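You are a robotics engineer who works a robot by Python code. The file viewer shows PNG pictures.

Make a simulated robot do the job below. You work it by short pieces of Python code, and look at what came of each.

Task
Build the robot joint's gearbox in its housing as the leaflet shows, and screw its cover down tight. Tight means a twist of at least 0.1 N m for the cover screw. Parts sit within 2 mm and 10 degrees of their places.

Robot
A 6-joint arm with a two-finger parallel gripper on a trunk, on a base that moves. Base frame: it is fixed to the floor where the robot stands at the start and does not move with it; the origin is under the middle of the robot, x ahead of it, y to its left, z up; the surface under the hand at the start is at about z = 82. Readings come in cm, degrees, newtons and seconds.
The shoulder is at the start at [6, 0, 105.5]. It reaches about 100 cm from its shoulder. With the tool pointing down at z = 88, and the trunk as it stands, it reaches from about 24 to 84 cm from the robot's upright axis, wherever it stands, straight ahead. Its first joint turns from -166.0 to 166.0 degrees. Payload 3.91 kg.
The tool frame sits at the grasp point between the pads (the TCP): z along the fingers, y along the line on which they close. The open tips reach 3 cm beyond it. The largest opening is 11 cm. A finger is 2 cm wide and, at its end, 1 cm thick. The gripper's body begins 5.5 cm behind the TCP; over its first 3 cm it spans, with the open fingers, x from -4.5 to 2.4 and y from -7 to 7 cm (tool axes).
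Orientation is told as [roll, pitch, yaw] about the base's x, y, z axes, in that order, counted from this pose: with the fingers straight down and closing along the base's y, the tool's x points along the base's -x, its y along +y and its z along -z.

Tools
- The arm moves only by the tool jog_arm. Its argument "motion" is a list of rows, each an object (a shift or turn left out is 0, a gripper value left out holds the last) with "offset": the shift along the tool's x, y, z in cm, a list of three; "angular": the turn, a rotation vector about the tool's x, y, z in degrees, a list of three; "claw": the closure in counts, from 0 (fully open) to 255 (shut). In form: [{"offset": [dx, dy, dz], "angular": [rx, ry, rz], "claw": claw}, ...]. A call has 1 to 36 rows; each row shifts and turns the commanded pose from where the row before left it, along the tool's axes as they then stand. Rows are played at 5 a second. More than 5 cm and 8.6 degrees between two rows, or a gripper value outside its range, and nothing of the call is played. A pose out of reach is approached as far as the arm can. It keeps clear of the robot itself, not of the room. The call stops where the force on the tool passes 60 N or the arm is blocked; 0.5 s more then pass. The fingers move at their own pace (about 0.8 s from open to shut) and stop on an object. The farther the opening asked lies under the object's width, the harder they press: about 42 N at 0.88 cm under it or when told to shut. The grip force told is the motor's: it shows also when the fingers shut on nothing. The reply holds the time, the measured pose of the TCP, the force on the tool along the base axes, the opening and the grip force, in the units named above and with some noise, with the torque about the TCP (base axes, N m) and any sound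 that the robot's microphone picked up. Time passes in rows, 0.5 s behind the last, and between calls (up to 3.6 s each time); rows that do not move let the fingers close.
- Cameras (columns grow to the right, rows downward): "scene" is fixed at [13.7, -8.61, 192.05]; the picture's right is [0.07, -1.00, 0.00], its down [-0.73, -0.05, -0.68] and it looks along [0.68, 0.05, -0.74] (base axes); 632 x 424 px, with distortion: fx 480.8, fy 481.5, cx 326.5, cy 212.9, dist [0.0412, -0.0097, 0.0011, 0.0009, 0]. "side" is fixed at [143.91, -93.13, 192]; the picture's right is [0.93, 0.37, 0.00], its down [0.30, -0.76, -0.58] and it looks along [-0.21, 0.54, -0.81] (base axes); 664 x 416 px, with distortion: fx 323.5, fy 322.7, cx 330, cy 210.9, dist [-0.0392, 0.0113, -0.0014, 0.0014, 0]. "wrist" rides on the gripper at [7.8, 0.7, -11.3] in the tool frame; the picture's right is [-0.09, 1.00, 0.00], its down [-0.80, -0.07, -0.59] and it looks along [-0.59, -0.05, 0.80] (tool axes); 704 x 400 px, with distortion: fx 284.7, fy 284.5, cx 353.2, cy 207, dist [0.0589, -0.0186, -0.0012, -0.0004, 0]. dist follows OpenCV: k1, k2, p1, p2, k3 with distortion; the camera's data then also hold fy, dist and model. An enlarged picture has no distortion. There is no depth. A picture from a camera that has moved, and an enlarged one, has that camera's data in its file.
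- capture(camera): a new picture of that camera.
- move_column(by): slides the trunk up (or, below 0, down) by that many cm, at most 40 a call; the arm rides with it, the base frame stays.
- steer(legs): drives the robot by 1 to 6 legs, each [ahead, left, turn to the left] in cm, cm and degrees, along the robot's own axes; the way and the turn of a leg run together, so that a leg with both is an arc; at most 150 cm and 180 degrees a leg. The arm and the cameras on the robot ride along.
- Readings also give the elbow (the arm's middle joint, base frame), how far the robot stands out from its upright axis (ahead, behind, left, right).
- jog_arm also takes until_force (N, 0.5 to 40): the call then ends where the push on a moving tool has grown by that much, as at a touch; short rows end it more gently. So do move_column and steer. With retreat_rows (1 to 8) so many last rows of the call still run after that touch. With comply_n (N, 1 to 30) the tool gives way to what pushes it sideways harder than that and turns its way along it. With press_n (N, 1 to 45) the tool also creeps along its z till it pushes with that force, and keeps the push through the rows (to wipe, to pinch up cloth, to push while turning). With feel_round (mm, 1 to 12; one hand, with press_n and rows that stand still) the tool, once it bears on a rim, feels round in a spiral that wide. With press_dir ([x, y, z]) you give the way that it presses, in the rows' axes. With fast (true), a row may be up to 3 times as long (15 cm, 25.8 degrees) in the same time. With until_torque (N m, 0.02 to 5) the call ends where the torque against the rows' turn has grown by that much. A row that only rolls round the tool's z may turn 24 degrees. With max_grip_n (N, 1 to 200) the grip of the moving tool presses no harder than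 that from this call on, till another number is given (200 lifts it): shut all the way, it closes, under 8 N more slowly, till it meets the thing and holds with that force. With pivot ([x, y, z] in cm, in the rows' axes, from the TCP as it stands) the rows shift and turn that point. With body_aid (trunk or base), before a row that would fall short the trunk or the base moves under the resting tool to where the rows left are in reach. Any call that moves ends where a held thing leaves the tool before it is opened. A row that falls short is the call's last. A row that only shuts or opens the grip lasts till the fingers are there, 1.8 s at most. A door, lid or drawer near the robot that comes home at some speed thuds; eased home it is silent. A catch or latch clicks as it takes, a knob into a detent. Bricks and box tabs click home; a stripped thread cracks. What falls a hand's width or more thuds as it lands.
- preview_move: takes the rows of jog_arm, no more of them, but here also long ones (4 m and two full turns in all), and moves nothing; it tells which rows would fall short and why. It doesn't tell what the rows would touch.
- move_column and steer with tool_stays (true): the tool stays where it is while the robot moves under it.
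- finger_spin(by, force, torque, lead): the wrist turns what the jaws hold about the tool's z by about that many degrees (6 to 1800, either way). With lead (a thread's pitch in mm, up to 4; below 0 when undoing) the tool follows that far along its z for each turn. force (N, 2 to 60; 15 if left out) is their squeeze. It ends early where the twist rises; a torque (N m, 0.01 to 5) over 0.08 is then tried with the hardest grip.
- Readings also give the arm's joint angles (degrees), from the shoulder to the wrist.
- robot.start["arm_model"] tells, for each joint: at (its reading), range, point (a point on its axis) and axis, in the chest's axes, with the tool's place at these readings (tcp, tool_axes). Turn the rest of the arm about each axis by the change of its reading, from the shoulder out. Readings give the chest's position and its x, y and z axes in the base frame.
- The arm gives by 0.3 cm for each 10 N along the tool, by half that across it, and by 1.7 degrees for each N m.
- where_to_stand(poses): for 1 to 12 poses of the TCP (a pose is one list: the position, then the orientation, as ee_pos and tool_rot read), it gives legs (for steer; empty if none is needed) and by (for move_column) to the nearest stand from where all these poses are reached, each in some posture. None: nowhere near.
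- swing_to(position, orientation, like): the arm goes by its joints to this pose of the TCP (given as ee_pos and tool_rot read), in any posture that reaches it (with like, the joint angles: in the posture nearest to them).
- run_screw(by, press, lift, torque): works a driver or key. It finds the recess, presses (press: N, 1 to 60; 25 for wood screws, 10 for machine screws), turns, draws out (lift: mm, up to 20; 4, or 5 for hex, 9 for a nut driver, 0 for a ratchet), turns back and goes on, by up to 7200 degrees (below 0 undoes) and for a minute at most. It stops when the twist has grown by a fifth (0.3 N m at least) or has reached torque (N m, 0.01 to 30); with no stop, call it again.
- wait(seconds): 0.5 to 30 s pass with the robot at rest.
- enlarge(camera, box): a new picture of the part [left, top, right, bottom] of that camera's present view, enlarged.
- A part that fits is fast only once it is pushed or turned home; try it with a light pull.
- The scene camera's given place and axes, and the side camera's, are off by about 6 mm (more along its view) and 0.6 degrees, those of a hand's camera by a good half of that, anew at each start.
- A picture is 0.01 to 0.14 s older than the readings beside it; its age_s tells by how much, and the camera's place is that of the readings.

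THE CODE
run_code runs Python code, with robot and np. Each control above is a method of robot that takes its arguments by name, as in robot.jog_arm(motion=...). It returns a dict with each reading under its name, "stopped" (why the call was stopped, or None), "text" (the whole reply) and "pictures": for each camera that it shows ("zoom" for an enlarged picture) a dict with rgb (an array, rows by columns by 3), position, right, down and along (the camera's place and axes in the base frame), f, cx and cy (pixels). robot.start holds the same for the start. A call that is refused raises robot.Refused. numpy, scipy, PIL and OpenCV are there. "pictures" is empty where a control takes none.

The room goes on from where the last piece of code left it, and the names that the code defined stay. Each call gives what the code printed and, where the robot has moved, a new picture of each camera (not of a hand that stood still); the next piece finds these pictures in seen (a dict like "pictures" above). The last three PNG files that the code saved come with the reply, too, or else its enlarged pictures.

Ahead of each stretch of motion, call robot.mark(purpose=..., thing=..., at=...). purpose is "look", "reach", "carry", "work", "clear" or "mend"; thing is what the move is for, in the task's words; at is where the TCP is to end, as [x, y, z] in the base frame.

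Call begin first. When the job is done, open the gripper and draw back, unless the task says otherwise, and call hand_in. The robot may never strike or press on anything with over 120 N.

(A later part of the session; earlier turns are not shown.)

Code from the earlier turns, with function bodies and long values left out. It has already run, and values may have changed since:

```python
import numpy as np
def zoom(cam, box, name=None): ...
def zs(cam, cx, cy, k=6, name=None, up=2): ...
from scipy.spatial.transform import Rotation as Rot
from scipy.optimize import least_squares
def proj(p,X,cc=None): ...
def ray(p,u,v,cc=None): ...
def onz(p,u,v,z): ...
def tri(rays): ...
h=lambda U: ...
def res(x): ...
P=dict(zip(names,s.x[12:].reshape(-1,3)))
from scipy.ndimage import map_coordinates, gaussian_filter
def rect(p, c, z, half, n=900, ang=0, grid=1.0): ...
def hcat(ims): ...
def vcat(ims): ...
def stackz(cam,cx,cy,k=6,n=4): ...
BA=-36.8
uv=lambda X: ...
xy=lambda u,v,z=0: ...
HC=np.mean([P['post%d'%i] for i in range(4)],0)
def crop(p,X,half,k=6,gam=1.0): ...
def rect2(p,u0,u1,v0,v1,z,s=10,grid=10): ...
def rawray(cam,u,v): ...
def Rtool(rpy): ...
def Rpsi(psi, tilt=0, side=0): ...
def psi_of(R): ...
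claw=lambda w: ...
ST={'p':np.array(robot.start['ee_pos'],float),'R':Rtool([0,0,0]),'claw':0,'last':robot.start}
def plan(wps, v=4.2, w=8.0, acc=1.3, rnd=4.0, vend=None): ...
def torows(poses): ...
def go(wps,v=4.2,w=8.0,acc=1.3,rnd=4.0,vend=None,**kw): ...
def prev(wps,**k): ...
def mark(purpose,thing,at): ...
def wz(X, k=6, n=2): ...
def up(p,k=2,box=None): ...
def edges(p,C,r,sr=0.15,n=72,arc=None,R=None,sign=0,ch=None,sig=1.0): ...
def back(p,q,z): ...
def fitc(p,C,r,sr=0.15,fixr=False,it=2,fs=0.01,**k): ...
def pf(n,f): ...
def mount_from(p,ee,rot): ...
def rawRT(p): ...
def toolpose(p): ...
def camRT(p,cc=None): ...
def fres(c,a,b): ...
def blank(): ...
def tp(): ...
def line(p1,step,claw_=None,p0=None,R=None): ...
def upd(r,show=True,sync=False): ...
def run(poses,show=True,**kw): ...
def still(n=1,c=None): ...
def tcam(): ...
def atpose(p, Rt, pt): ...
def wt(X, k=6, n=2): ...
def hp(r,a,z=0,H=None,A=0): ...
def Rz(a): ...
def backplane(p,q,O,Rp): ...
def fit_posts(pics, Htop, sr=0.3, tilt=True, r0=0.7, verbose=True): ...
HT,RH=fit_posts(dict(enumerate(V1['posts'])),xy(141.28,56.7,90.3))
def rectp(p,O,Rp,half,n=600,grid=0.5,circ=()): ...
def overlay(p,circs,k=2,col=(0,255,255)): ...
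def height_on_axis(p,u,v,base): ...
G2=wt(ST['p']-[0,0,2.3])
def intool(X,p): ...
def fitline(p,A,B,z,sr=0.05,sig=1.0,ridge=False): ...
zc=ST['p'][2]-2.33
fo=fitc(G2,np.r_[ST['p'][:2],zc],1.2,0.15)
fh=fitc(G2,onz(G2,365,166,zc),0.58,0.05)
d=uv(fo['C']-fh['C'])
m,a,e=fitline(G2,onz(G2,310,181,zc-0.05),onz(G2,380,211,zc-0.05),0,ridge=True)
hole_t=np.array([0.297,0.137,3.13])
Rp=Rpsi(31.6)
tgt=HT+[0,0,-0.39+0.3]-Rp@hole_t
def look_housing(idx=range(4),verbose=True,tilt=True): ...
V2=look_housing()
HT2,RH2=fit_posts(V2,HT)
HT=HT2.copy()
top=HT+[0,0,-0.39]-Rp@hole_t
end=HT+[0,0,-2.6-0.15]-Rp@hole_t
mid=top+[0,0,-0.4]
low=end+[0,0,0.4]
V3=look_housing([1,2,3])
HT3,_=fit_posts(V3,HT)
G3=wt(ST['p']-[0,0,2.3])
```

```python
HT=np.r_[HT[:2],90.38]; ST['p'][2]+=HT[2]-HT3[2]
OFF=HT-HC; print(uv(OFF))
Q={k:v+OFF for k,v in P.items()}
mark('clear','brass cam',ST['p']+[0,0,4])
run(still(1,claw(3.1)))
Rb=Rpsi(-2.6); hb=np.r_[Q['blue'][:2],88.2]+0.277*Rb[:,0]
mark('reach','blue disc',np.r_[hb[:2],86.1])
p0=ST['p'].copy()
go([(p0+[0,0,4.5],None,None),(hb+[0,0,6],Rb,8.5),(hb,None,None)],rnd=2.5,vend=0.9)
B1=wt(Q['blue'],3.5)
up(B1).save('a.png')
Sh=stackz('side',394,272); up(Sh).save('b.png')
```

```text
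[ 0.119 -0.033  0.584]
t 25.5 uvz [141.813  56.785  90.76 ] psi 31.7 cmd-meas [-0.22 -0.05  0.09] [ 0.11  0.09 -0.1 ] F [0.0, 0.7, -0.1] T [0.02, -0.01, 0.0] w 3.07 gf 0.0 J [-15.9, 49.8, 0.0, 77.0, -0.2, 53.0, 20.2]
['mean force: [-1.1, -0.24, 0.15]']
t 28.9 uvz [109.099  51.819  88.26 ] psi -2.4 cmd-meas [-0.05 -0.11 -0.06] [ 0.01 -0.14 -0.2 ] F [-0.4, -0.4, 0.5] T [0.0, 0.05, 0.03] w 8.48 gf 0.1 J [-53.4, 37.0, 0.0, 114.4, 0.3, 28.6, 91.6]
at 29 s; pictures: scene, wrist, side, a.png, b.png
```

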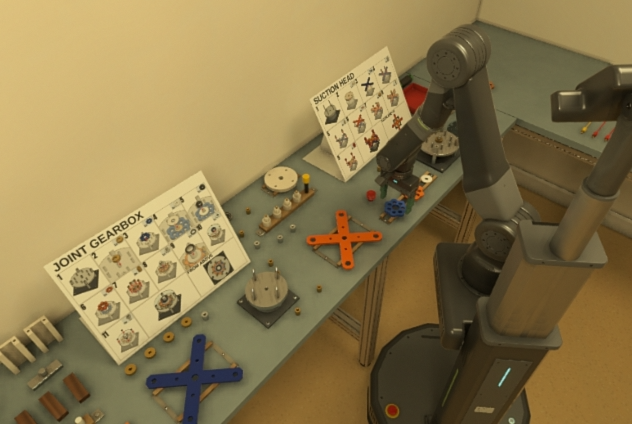

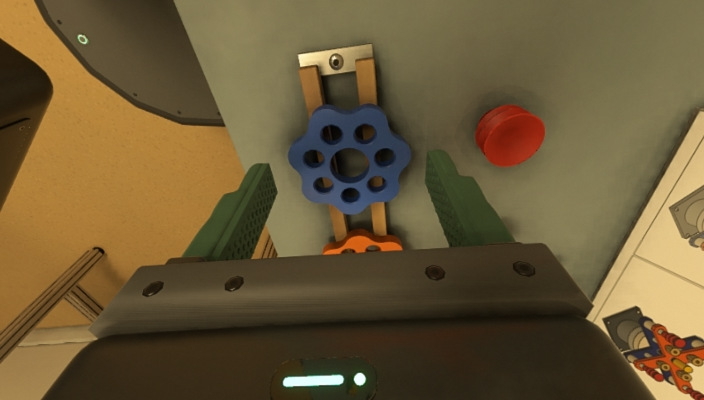

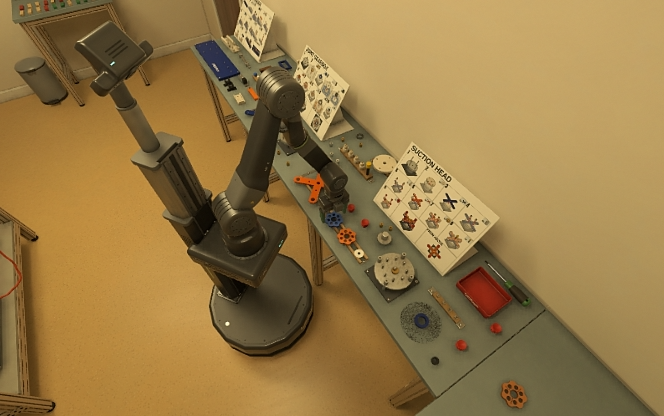

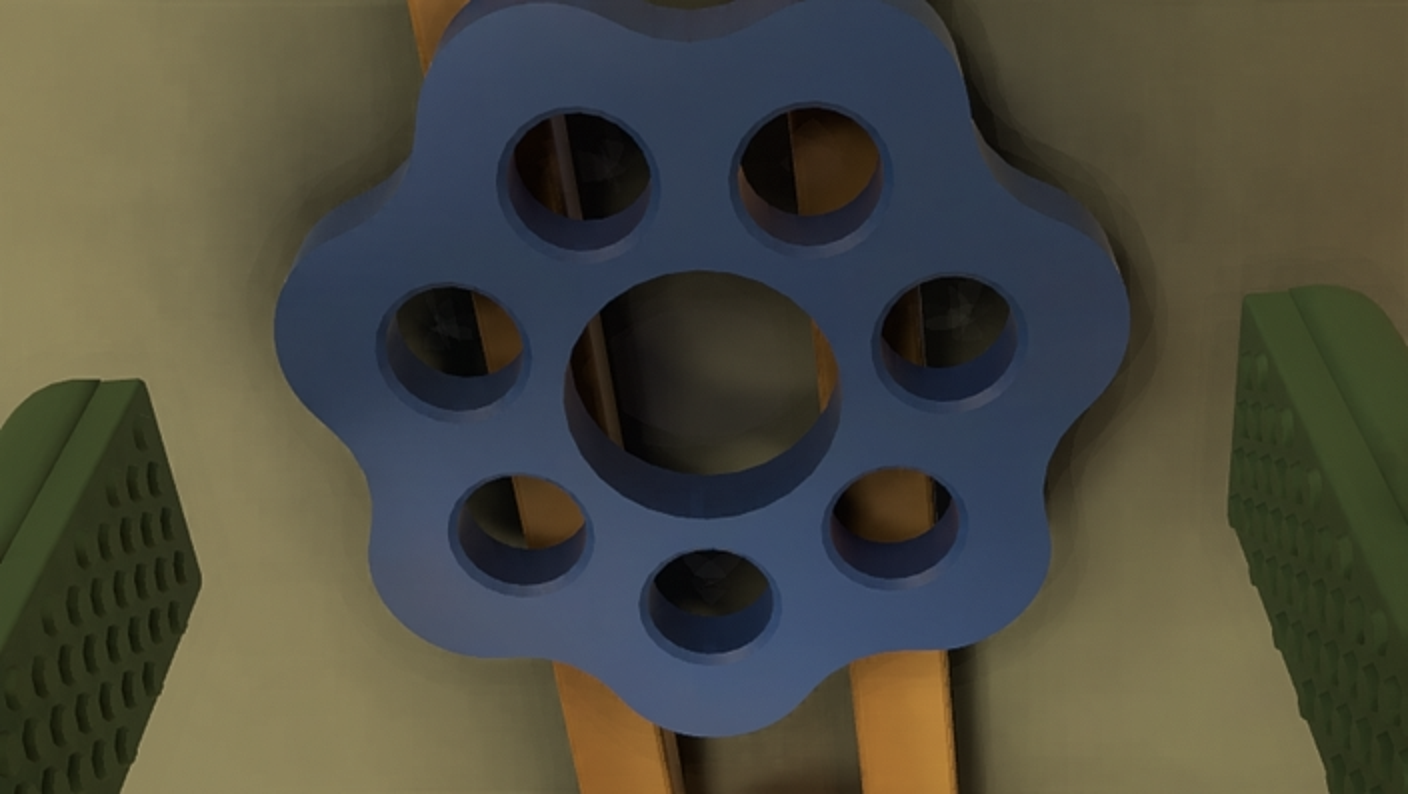

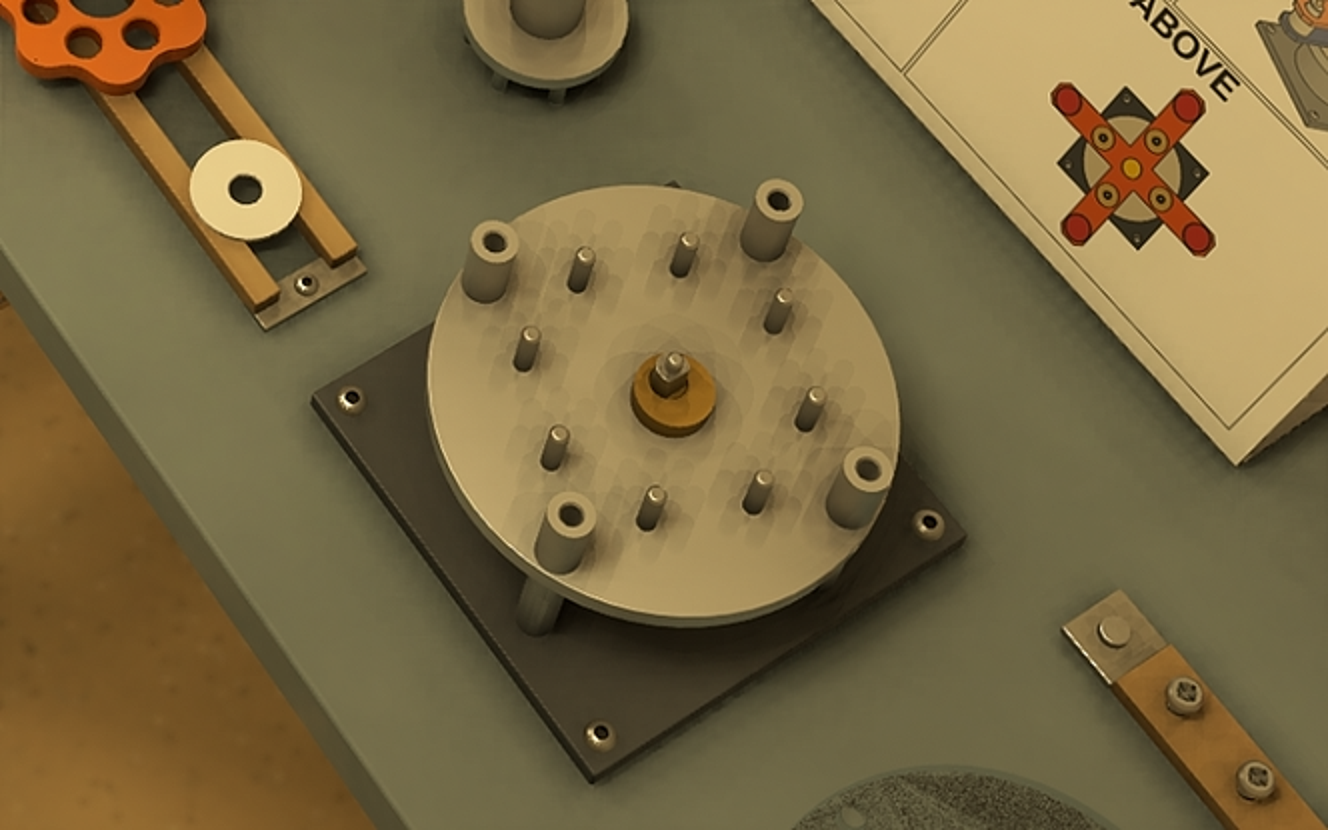

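```python
def fit_disc(p,C,a0,Rh=2.2,rh=0.66,tilt=False,verbose=True,skip=()):
    C=np.array(C,float); fc=fitc(p,C,1.22,0.2,it=3); C=fc['C'].copy()
    E={}
    for k in range(7):
        if k in skip: continue
        try:
            f=fitc(p,C+Rz(BA+a0+k*360/7)@[Rh,0,0],rh,0.05,it=3,fixr=True,fs=0.006,sig=1.2)
            if f['n']>15:E[k]=f['q']
        except Exception as e: pass
    def rs(x):
        Rd=Rot.from_rotvec(np.radians(np.r_[x[3:5]*tilt,x[5]])).as_matrix()@Rz(BA)
        Y=backplane(p,fc['q'],x[:3],Rd);r=list(np.hypot(Y[:,0],Y[:,1])-x[6])
        for k,q in E.items():
            Y=backplane(p,q,x[:3],Rd)-Rz(k*360/7)@[Rh,0,0];r+=list(np.hypot(Y[:,0],Y[:,1])-x[7])
        return np.r_[r,x[3:5]*1e-3]
    s=least_squares(rs,np.r_[C,0,0,a0,fc['r'],rh],loss='cauchy',f_scale=0.006);x=s.x
    if verbose: print('disc',uv(x[:3]),'tilt',x[3:5],'ang %.2f rc %.3f rh %.3f'%tuple(x[5:]),'n',fc['n'],{k:len(v) for k,v in E.items()},'med %.4f'%np.median(np.abs(s.fun)))
    return x[:3],x[5],Rot.from_rotvec(np.radians(np.r_[x[3:5]*tilt,x[5]])).as_matrix()@Rz(BA),x
def disc_ov(p,C,Rd,x): return overlay(p,[(C,x[6],Rd)]+[(C+Rd@Rz(k*360/7)@[2.2,0,0],x[7],Rd) for k in range(7)])
Cb,ab,Rd,x=fit_disc(B1,Q['blue'],-5.8)
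Cb,ab,Rd,x=fit_disc(B1,Cb,ab,rh=x[7])
fit_disc(B1,Cb,ab,rh=x[7],tilt=True)
disc_ov(B1,Cb,Rd,x).save('a.png')
print(uv(Q['blue']))
```

```text
disc [109.405  51.677  83.743] tilt [-0.  0.] ang -6.09 rc 1.221 rh 0.672 n 72 {0: 45, 1: 45, 2: 48, 3: 32, 4: 26, 5: 46, 6: 51} med 0.0035
disc [109.403  51.677  83.741] tilt [ 0. -0.] ang -6.09 rc 1.222 rh 0.674 n 72 {0: 41, 1: 45, 2: 42, 3: 44, 4: 47, 5: 39, 6: 49} med 0.0021
disc [109.403  51.677  83.74 ] tilt [ 0.137 -0.142] ang -6.04 rc 1.222 rh 0.675 n 72 {0: 38, 1: 43, 2: 43, 3: 47, 4: 49, 5: 42, 6: 48} med 0.0016
[109.326  51.699  83.797]
at 29 s; pictures: a.png
```

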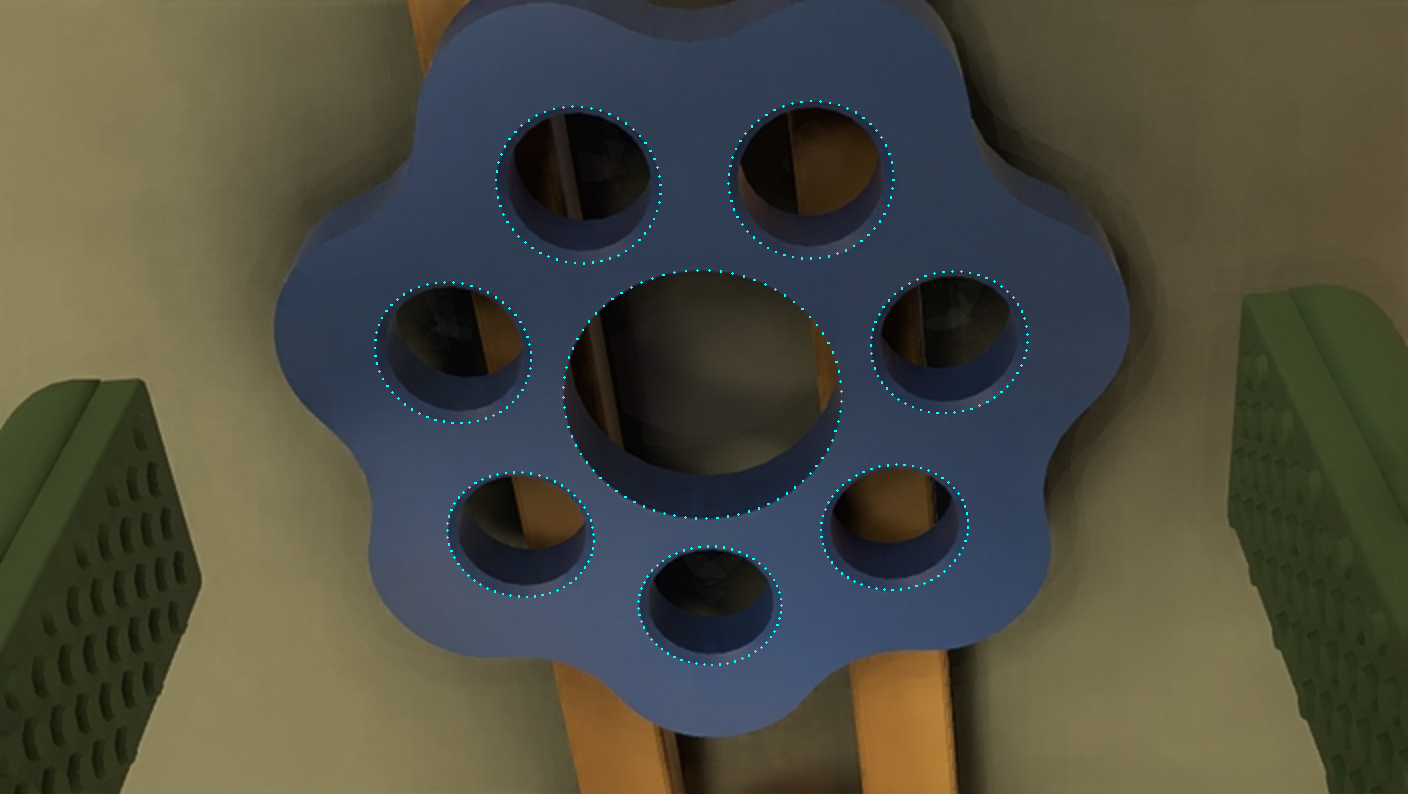

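```python
Rb=Rpsi(-2.85); g=np.r_[Cb[:2],Cb[2]+2.28]+0.277*Rb[:,0]+0.033*Rb[:,1]
mark('reach','blue disc',g)
ps=plan([(g,Rb,8.0)],acc=0.7)
run(ps+[(g,Rb,claw(8.0)),(g,Rb,255),(g,Rb,255)],max_grip_n=35)
B2=wt(Cb,3)
Cb2,ab2,Rd,x=fit_disc(B2,Cb,ab,rh=0.675); fit_disc(B2,Cb2,ab2,rh=0.675,tilt=True)
print(intool(Cb2,B2))
disc_ov(B2,Cb2,Rd,x).save('a.png')
```

```text
t 31.8 uvz [109.157  51.725  86.07 ] psi -2.7 cmd-meas [-0.03 -0.   -0.05] [ 0.28  0.03 -0.15] F [-0.8, 0.2, 1.5] T [0.01, 0.05, -0.01] w 7.27 gf 33.1 J [-53.3, 40.5, 0.0, 114.7, -0.5, 24.9, 92.5]
['mean force: [-0.29, 0.22, 0.46]']
disc [109.362  51.664  83.683] tilt [0. 0.] ang -6.16 rc 1.219 rh 0.675 n 72 {0: 45, 1: 41, 2: 46, 3: 47, 4: 49, 5: 32, 6: 46} med 0.0046
disc [109.354  51.664  83.695] tilt [ 0.828 -0.226] ang -6.08 rc 1.221 rh 0.675 n 72 {0: 46, 1: 39, 2: 45, 3: 45, 4: 47, 5: 43, 6: 46} med 0.0016
[-0.237 -0.049  2.338]
at 32 s; pictures: scene, wrist, side, a.png
```

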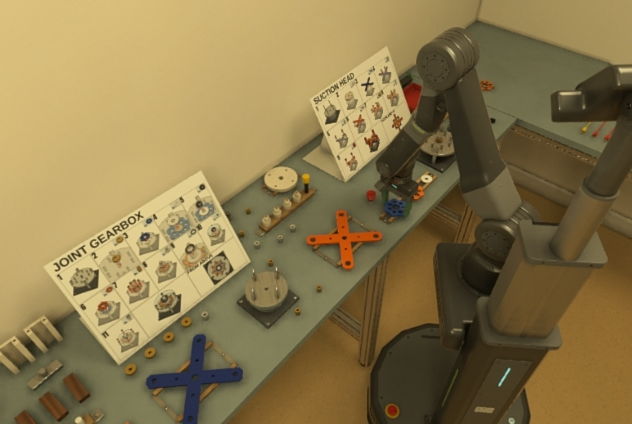

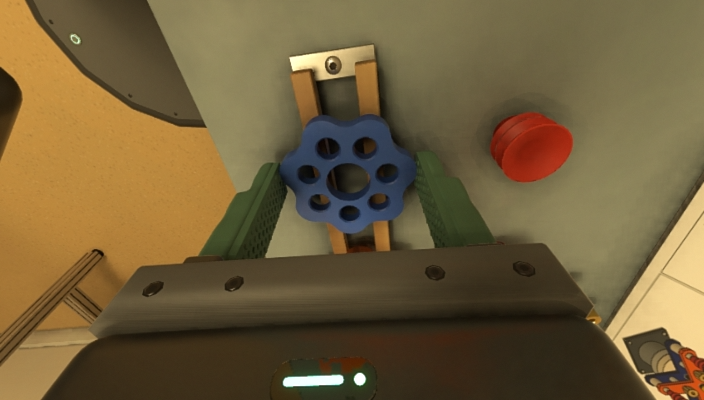

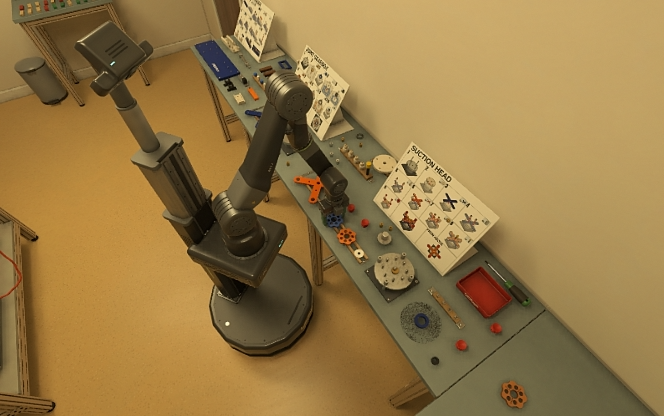

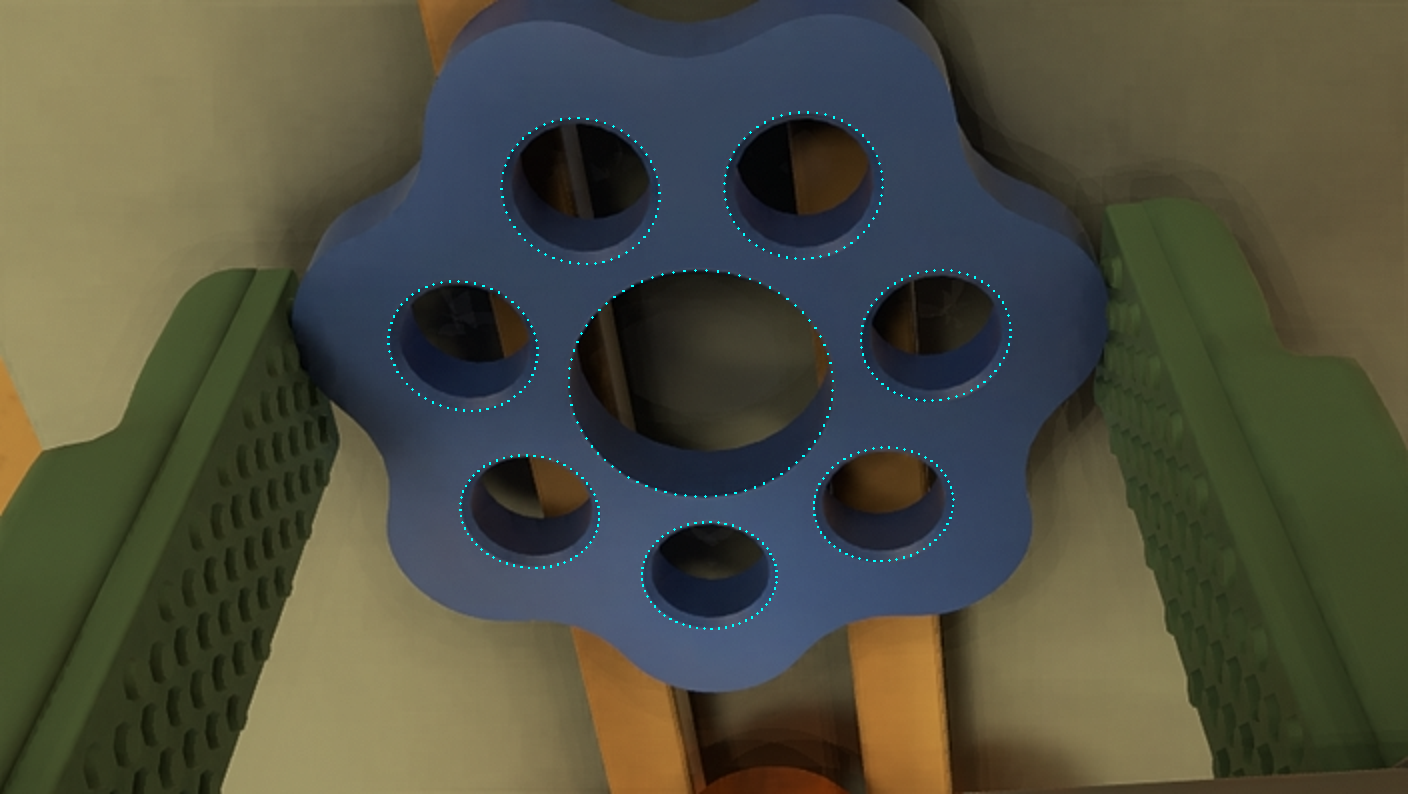

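```python
disc_t=np.array([-0.235,-0.049,2.33])
Rp=Rpsi(-22.6)
cam1=HT+RH@[0.3,0,0]
tgt=cam1+[0,0,-0.39+0.2+0.8]-Rp@disc_t
mark('carry','blue disc',tgt-[0,0,2.4])
p0=ST['p'].copy()
go([(np.r_[p0[:2],95.3],None,None),(np.r_[tgt[:2],95.3],Rp,None),(tgt,None,None)],rnd=3,vend=0.5)
V4=look_housing();HT4,RH4=fit_posts(V4,HT)
B3=wt(ST['p']+Rp@disc_t,3)
C3,a3,Rd3,x=fit_disc(B3,ST['p']+Rp@disc_t,-25.8,rh=0.675,tilt=True);print(intool(C3,B3))
im=overlay(B3,[(C3,1.22,Rd3),(C3-0.8*Rd3[:,2],1.22,Rd3),(HT4+RH4@[0.3,0,-1.8],1.195,RH4),(HT4+RH4@[0,0,-0.39],0.17,RH4)]+[(HT4+RH4@Rz(45*k)@[4.2,0,-0.73],0.3,RH4) for k in range(8)]);im.save('a.png')
print('disc bottom centre - cam axis',RH4.T@(C3-0.8*Rd3[:,2]-HT4)-[0.3,0,0])
```

```text
t 36.0 uvz [141.484  56.925  93.36 ] psi -22.4 cmd-meas [-0.11 -0.1  -0.04] [-0.14  0.03 -0.2 ] F [-1.4, 0.6, -0.4] T [0.02, 0.06, -0.01] w 7.27 gf 33.2 J [-16.1, 47.5, 0.0, 76.5, 0.0, 55.9, 74.5]
post0 [147.033  58.895  90.38 ] r 0.702 n 61 rms 0.0013
post1 [138.915  62.317  90.38 ] r 0.702 n 71 rms 0.0015
post2 [135.494  54.199  90.38 ] r 0.703 n 51 rms 0.0020
post3 [143.602  50.783  90.38 ] r 0.701 n 69 rms 0.0018
housing top [141.229  56.566  90.446] tilt/yaw [ 0.068 -0.047 -0.354] r 0.699 rms 0.0020
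disc [141.563  56.695  90.997] tilt [ 0.792 -0.366] ang -25.83 rc 1.222 rh 0.674 n 68 {0: 42, 1: 39, 2: 40, 3: 49, 4: 44, 5: 31, 6: 45} med 0.0016
[-0.227 -0.05   2.322]
disc bottom centre - cam axis [ 0.033  0.142 -0.249]
at 36 s; pictures: scene, wrist, side, a.png
```

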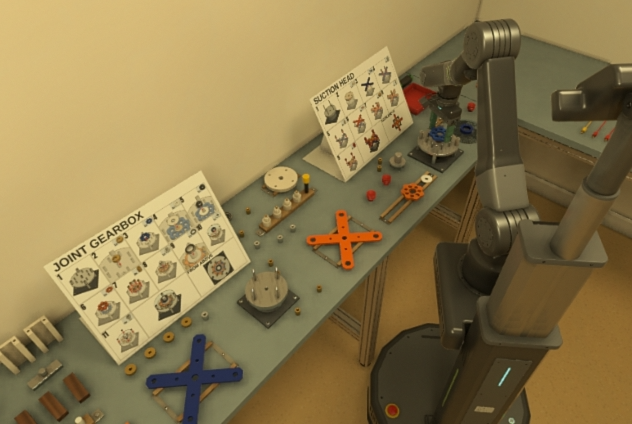

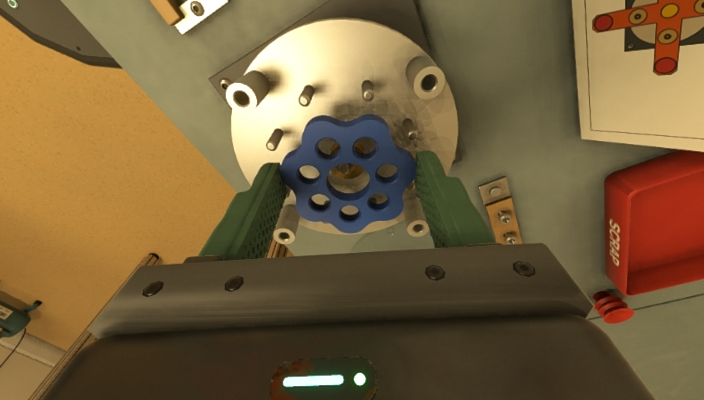

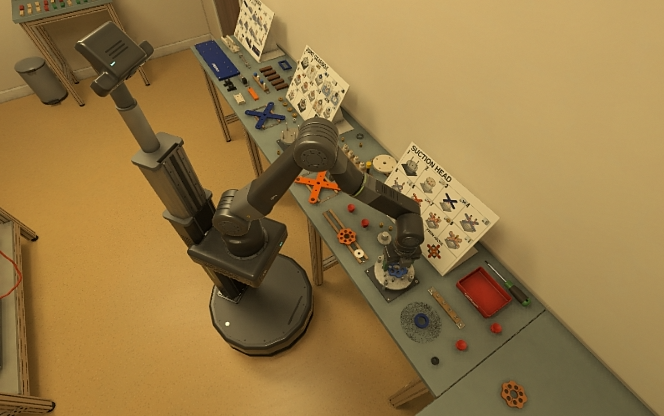

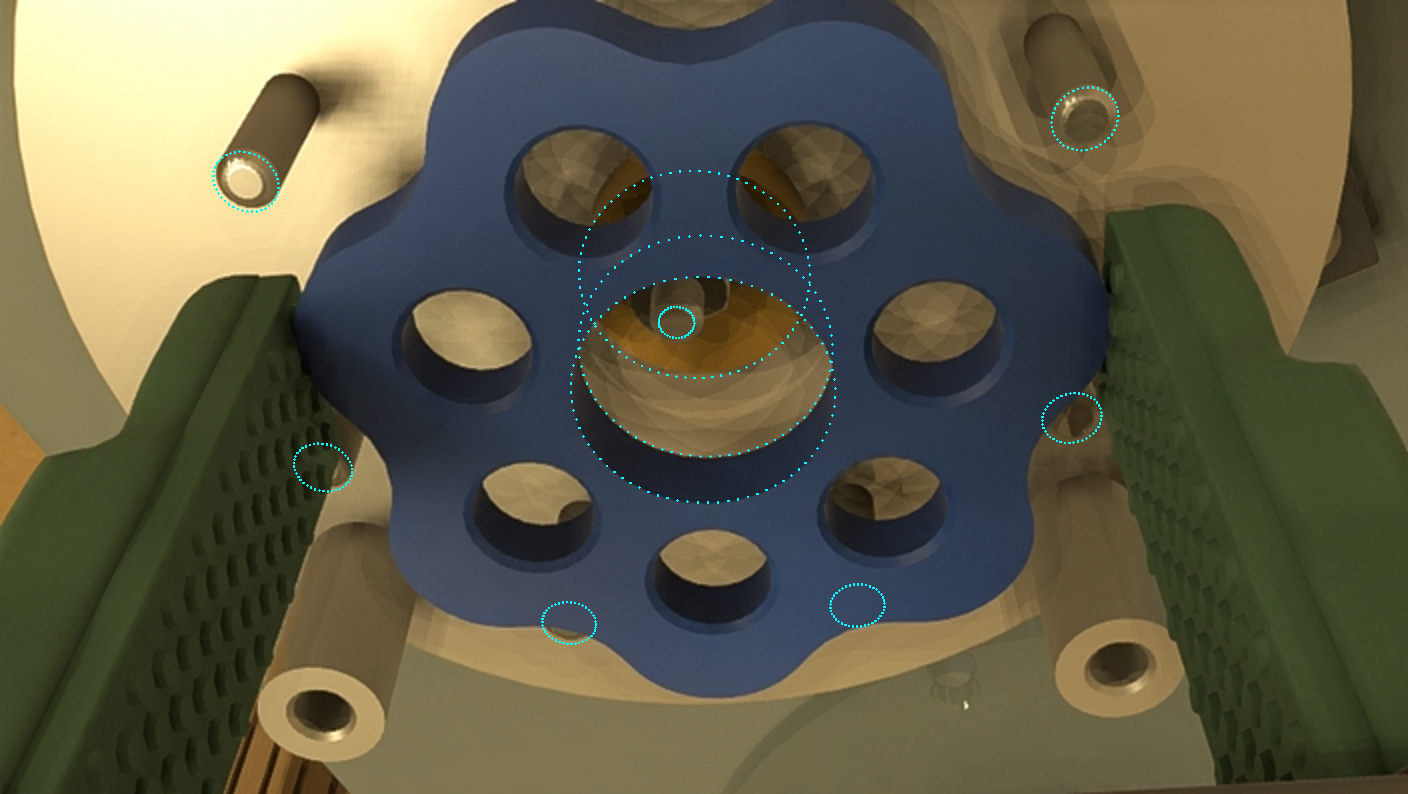

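```python
def tool_for(Cp,Rp_,Cd,Rd_):
    dR=Rd_@Rp_.T
    return Cd+dR@(ST['p']-Cp),dR@ST['R']
def rel(C,R,Ht,Rh,want,ang):
    d=Rh.T@(C-Ht)-want; rv=np.degrees(Rot.from_matrix(Rh.T@R@Rz(-ang)).as_rotvec()); print('off',d,'rot',rv); return d,rv
AB=-180/7
p1,R1=tool_for(C3,Rd3,HT4+RH4@[0.3,0,-1.8+0.8+0.3],RH4@Rz(AB))
pm=np.r_[p1[:2],ST['p'][2]-0.15]
run([(pm,R1,255)]+line(p1,0.3,p0=pm,R=R1)+[(p1,R1,255)],until_force=5)
V5=look_housing();HT5,RH5=fit_posts(V5,HT4,verbose=True)
B4=wt(ST['p']+ST['R']@disc_t,3)
C4,a4,Rd4,x=fit_disc(B4,ST['p']+ST['R']@disc_t,-25.8,rh=0.675,tilt=True);print(intool(C4,B4))
rel(C4,Rd4,HT5,RH5,[0.3,0,0],AB)
B5=wt(ST['p']+ST['R']@disc_t-[0,0,0.5],6)
im=overlay(B5,[(C4,1.22,Rd4),(C4-0.8*Rd4[:,2],1.22,Rd4),(HT5+RH5@[0.3,0,-1.8],1.195,RH5),(HT5+RH5@[0,0,-0.39],0.17,RH5)]);im.save('a.png')
```

```text
t 37.3 uvz [141.433  56.776  92.14 ] psi -23.0 cmd-meas [-0.09 -0.04 -0.07] [-0.14  0.07  0.16] F [-0.2, -0.3, -0.1] T [0.0, -0.02, 0.03] w 7.27 gf 33.6 J [-16.2, 48.7, 0.0, 76.7, -0.5, 55.2, 75.3]
post0 [146.862  59.     90.446] r 0.694 n 52 rms 0.0024
post1 [138.827  62.345  90.446] r 0.693 n 71 rms 0.0012
post2 [135.485  54.322  90.446] r 0.693 n 51 rms 0.0019
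post3 [143.509  50.978  90.446] r 0.693 n 72 rms 0.0018
housing top [141.226  56.624  90.338] tilt/yaw [ 0.004 -0.093 -0.104] r 0.699 rms 0.0019
disc [141.529  56.564  89.744] tilt [ 0.075 -0.062] ang -26.06 rc 1.221 rh 0.674 n 69 {0: 44, 1: 43, 2: 44, 3: 54, 4: 55, 5: 30, 6: 46} med 0.0018
[-0.229 -0.051  2.324]
off [ 0.003 -0.06  -0.594] rot [ 0.034  0.046 -0.246]
at 37 s; pictures: scene, wrist, side, a.png
```

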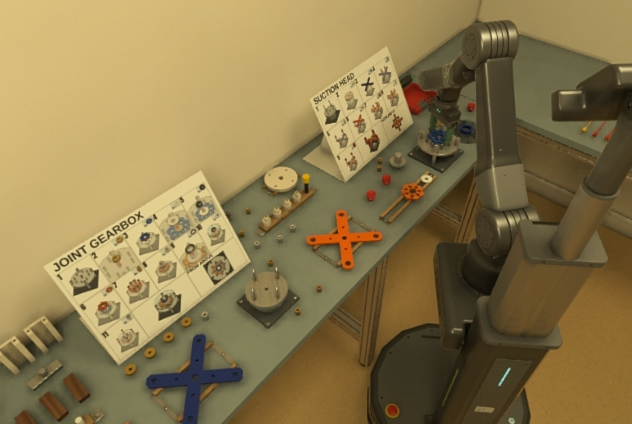

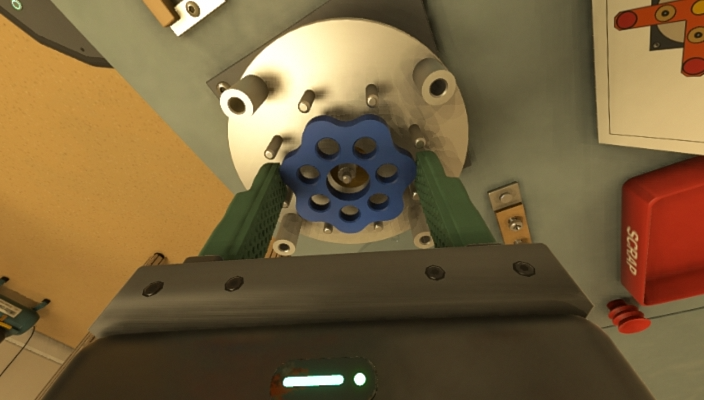

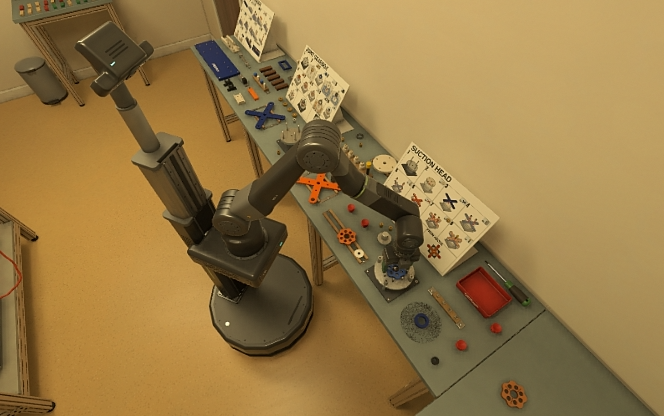

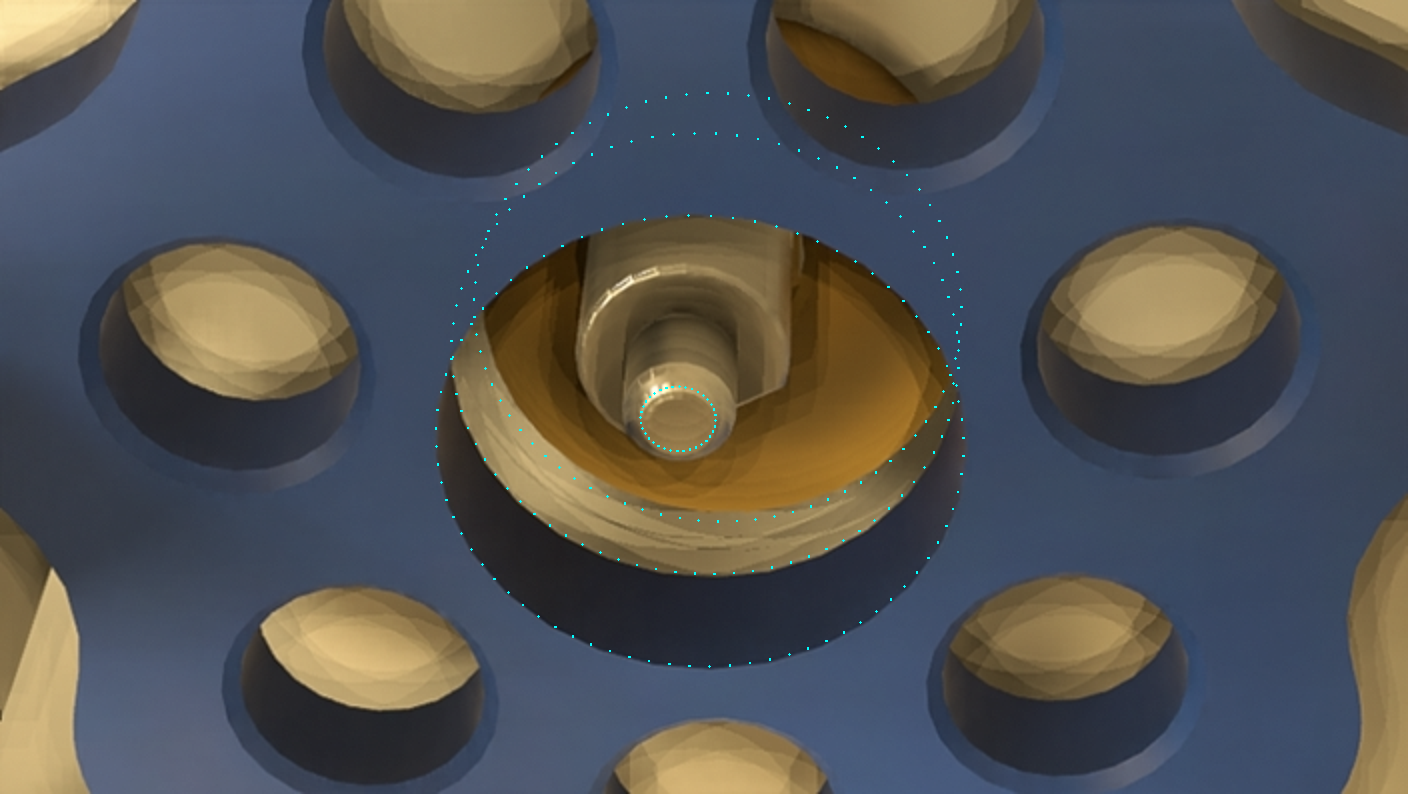

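```python
for z in (-1.8,-1.85,-1.9):
    f=fitc(B5,HT5+RH5@[0.29,0,z],1.195,0.1,arc=(-95,45),fixr=True,ch=[1,0,-1.5],sign=-1,fs=0.006);pf('cam %g'%z,f);print(RH5.T@(f['C']-HT5))
    f=fitc(B5,HT5+RH5@[0.29,0,z],1.195,0.1,arc=(-95,45),ch=[1,0,-1.5],sign=-1,fs=0.006);pf('   free',f)
Ba=wt(HT5+RH5@[-3,1.5,-2.6],3)
for z in (-2.6,-2.65,-2.7,-2.75,-2.8):
    f=fitc(Ba,HT5+RH5@[0,0,z],7.0,0.15,n=180,arc=(100,220));print(z,RH5.T@(f['C']-HT5),f['r'],f['n'])
for a in (135,180):
  for z in (-2.6,-2.7):
    f=fitc(Ba,HT5+RH5@(Rz(a)@[4.2,0,z]),0.28,0.08,arc=(90,220));print(a,z,RH5.T@(f['C']-HT5)-Rz(a)@[4.2,0,0],f['r'],f['n'])
blank()
```

```text
cam -1.8 [141.49   56.686  88.538] r 1.195 n 71 rms 0.0033
[ 0.262  0.06  -1.8  ]
   free [141.501  56.68   88.538] r 1.185 n 71 rms 0.0020
cam -1.85 [141.518  56.669  88.488] r 1.195 n 71 rms 0.0025
[ 0.29   0.044 -1.85 ]
   free [141.525  56.666  88.488] r 1.189 n 71 rms 0.0020
cam -1.9 [141.547  56.653  88.438] r 1.195 n 71 rms 0.0020
[ 0.319  0.027 -1.9  ]
   free [141.549  56.651  88.438] r 1.193 n 71 rms 0.0020
-2.6 [-0.048  0.055 -2.6  ] 6.929621879788761 73
-2.65 [-0.028  0.043 -2.65 ] 6.950131847952805 74
-2.7 [-0.001  0.026 -2.7  ] 6.977030381318539 73
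-2.75 [ 0.015  0.016 -2.75 ] 6.993781592859639 73
-2.8 [ 0.045 -0.002 -2.8  ] 7.024321143969086 71
135 -2.6 [-0.02   0.006 -2.6  ] 0.3022235532077242 64
135 -2.7 [ 0.005 -0.002 -2.7  ] 0.3041955822278114 64
180 -2.6 [-0.004  0.024 -2.6  ] 0.3078795267525312 57
180 -2.7 [ 0.013 -0.003 -2.7  ] 0.3099930489975252 58
at 37 s; pictures: z.png
```

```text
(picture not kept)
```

```python
ZP=-2.69
p1,R1=tool_for(C4,Rd4,HT5+RH5@[0.305,0.03,ZP+1.6+0.2],RH5@Rz(AB))
end=p1-[0,0,0.2+0.8+0.2]
r=run([(p1,R1,255)]*2+line(end,0.08,p0=p1,R=R1),until_force=5)
V6=look_housing();HT6,RH6=fit_posts(V6,HT5,verbose=False)
B4=wt(ST['p']+ST['R']@disc_t,3)
C5,a5,Rd5,x=fit_disc(B4,ST['p']+ST['R']@disc_t,-25.8,rh=0.675,tilt=True);print(intool(C5,B4),uv(HT6))
rel(C5,Rd5,HT6,RH6,[0.3,0,0],AB)
up(B4).save('a.png')
```

```text
t 39.5 uvz [141.511  56.721  91.6  ] psi -22.3 cmd-meas [-0.17  0.1   0.  ] [-0.14 -0.04 -0.3 ] F [0.2, 0.2, -0.1] T [0.01, 0.01, 0.0] w 7.27 gf 33.1 J [-16.2, 49.1, 0.0, 76.7, -0.5, 54.8, 74.9]
["stopped in row 8: the force on the tool changed by as much as was asked; the commanded pose now lies on the row's line, as far along as the tool got"]
disc [141.532  56.655  89.279] tilt [ 0.029 -0.067] ang -25.83 rc 1.221 rh 0.674 n 70 {0: 46, 1: 42, 2: 49, 3: 60, 4: 53, 5: 44, 6: 52} med 0.0017
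[-0.228 -0.051  2.323] [141.205  56.649  90.381]
off [ 0.024  0.006 -1.103] rot [-0.031  0.085  0.24 ]
at 39 s; pictures: scene, wrist, side, a.png
```

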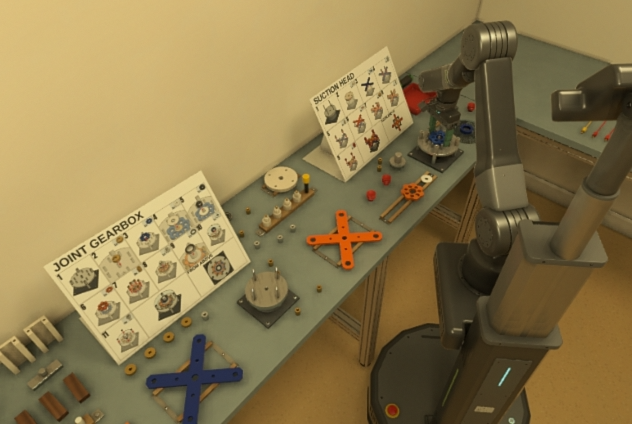

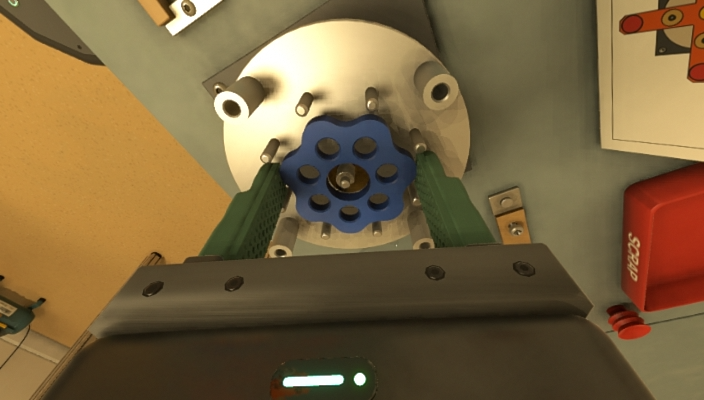

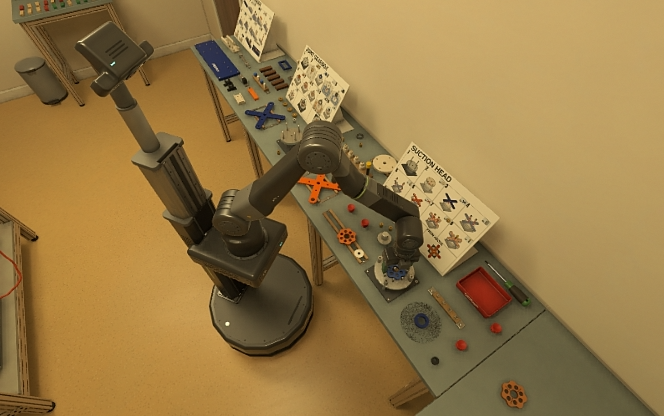

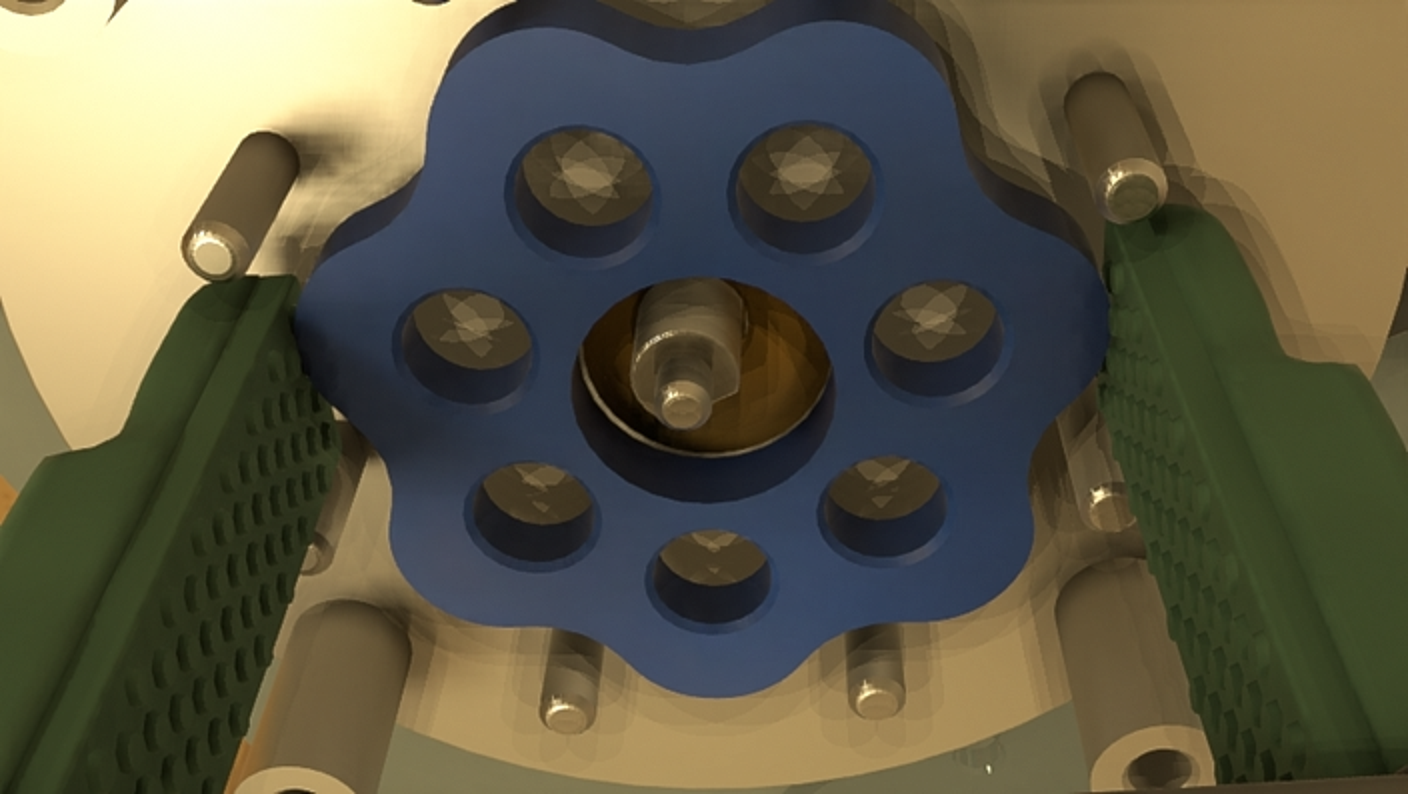

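```python
sh_=RH6@np.array([-0.025,0.03,0.03])
p1=ST['p']+sh_; end=p1-[0,0,1.05]
r=run([(p1,ST['R'],255)]*2+line(end,0.07,p0=p1),until_force=5)
def check_disc(want,ang,name='a.png'):
    V=look_housing();Ht,Rh=fit_posts(V,HT6,verbose=False)
    B=wt(ST['p']+ST['R']@disc_t,3)
    C,a,Rd,x=fit_disc(B,ST['p']+ST['R']@disc_t,ang,rh=0.675,tilt=True);print(intool(C,B),uv(Ht))
    rel(C,Rd,Ht,Rh,want,ang); up(B).save(name); return C,Rd,Ht,Rh
C5,Rd5,HT7,RH7=check_disc([0.3,0,0],AB)
```

```text
t 43.5 uvz [141.512  56.971  90.87 ] psi -22.3 cmd-meas [-0.2  -0.12  0.  ] [-0.14 -0.04 -0.3 ] F [0.4, -1.4, -0.8] T [0.01, -0.01, 0.01] w 7.27 gf 33.2 J [-16.3, 49.9, 0.0, 76.9, -0.5, 53.8, 75.0]
["stopped in row 17: the force on the tool changed by as much as was asked; the commanded pose now lies on the row's line, as far along as the tool got"]
disc [141.505  56.686  88.554] tilt [ 0.054 -0.027] ang -25.84 rc 1.222 rh 0.674 n 59 {0: 45, 1: 48, 2: 45, 3: 55, 4: 48, 5: 42, 6: 44} med 0.0019
[-0.226 -0.05   2.318] [141.25   56.614  90.415]
off [-0.039  0.072 -1.86 ] rot [-0.006 -0.198  0.249]
at 44 s; pictures: scene, wrist, side, a.png
```

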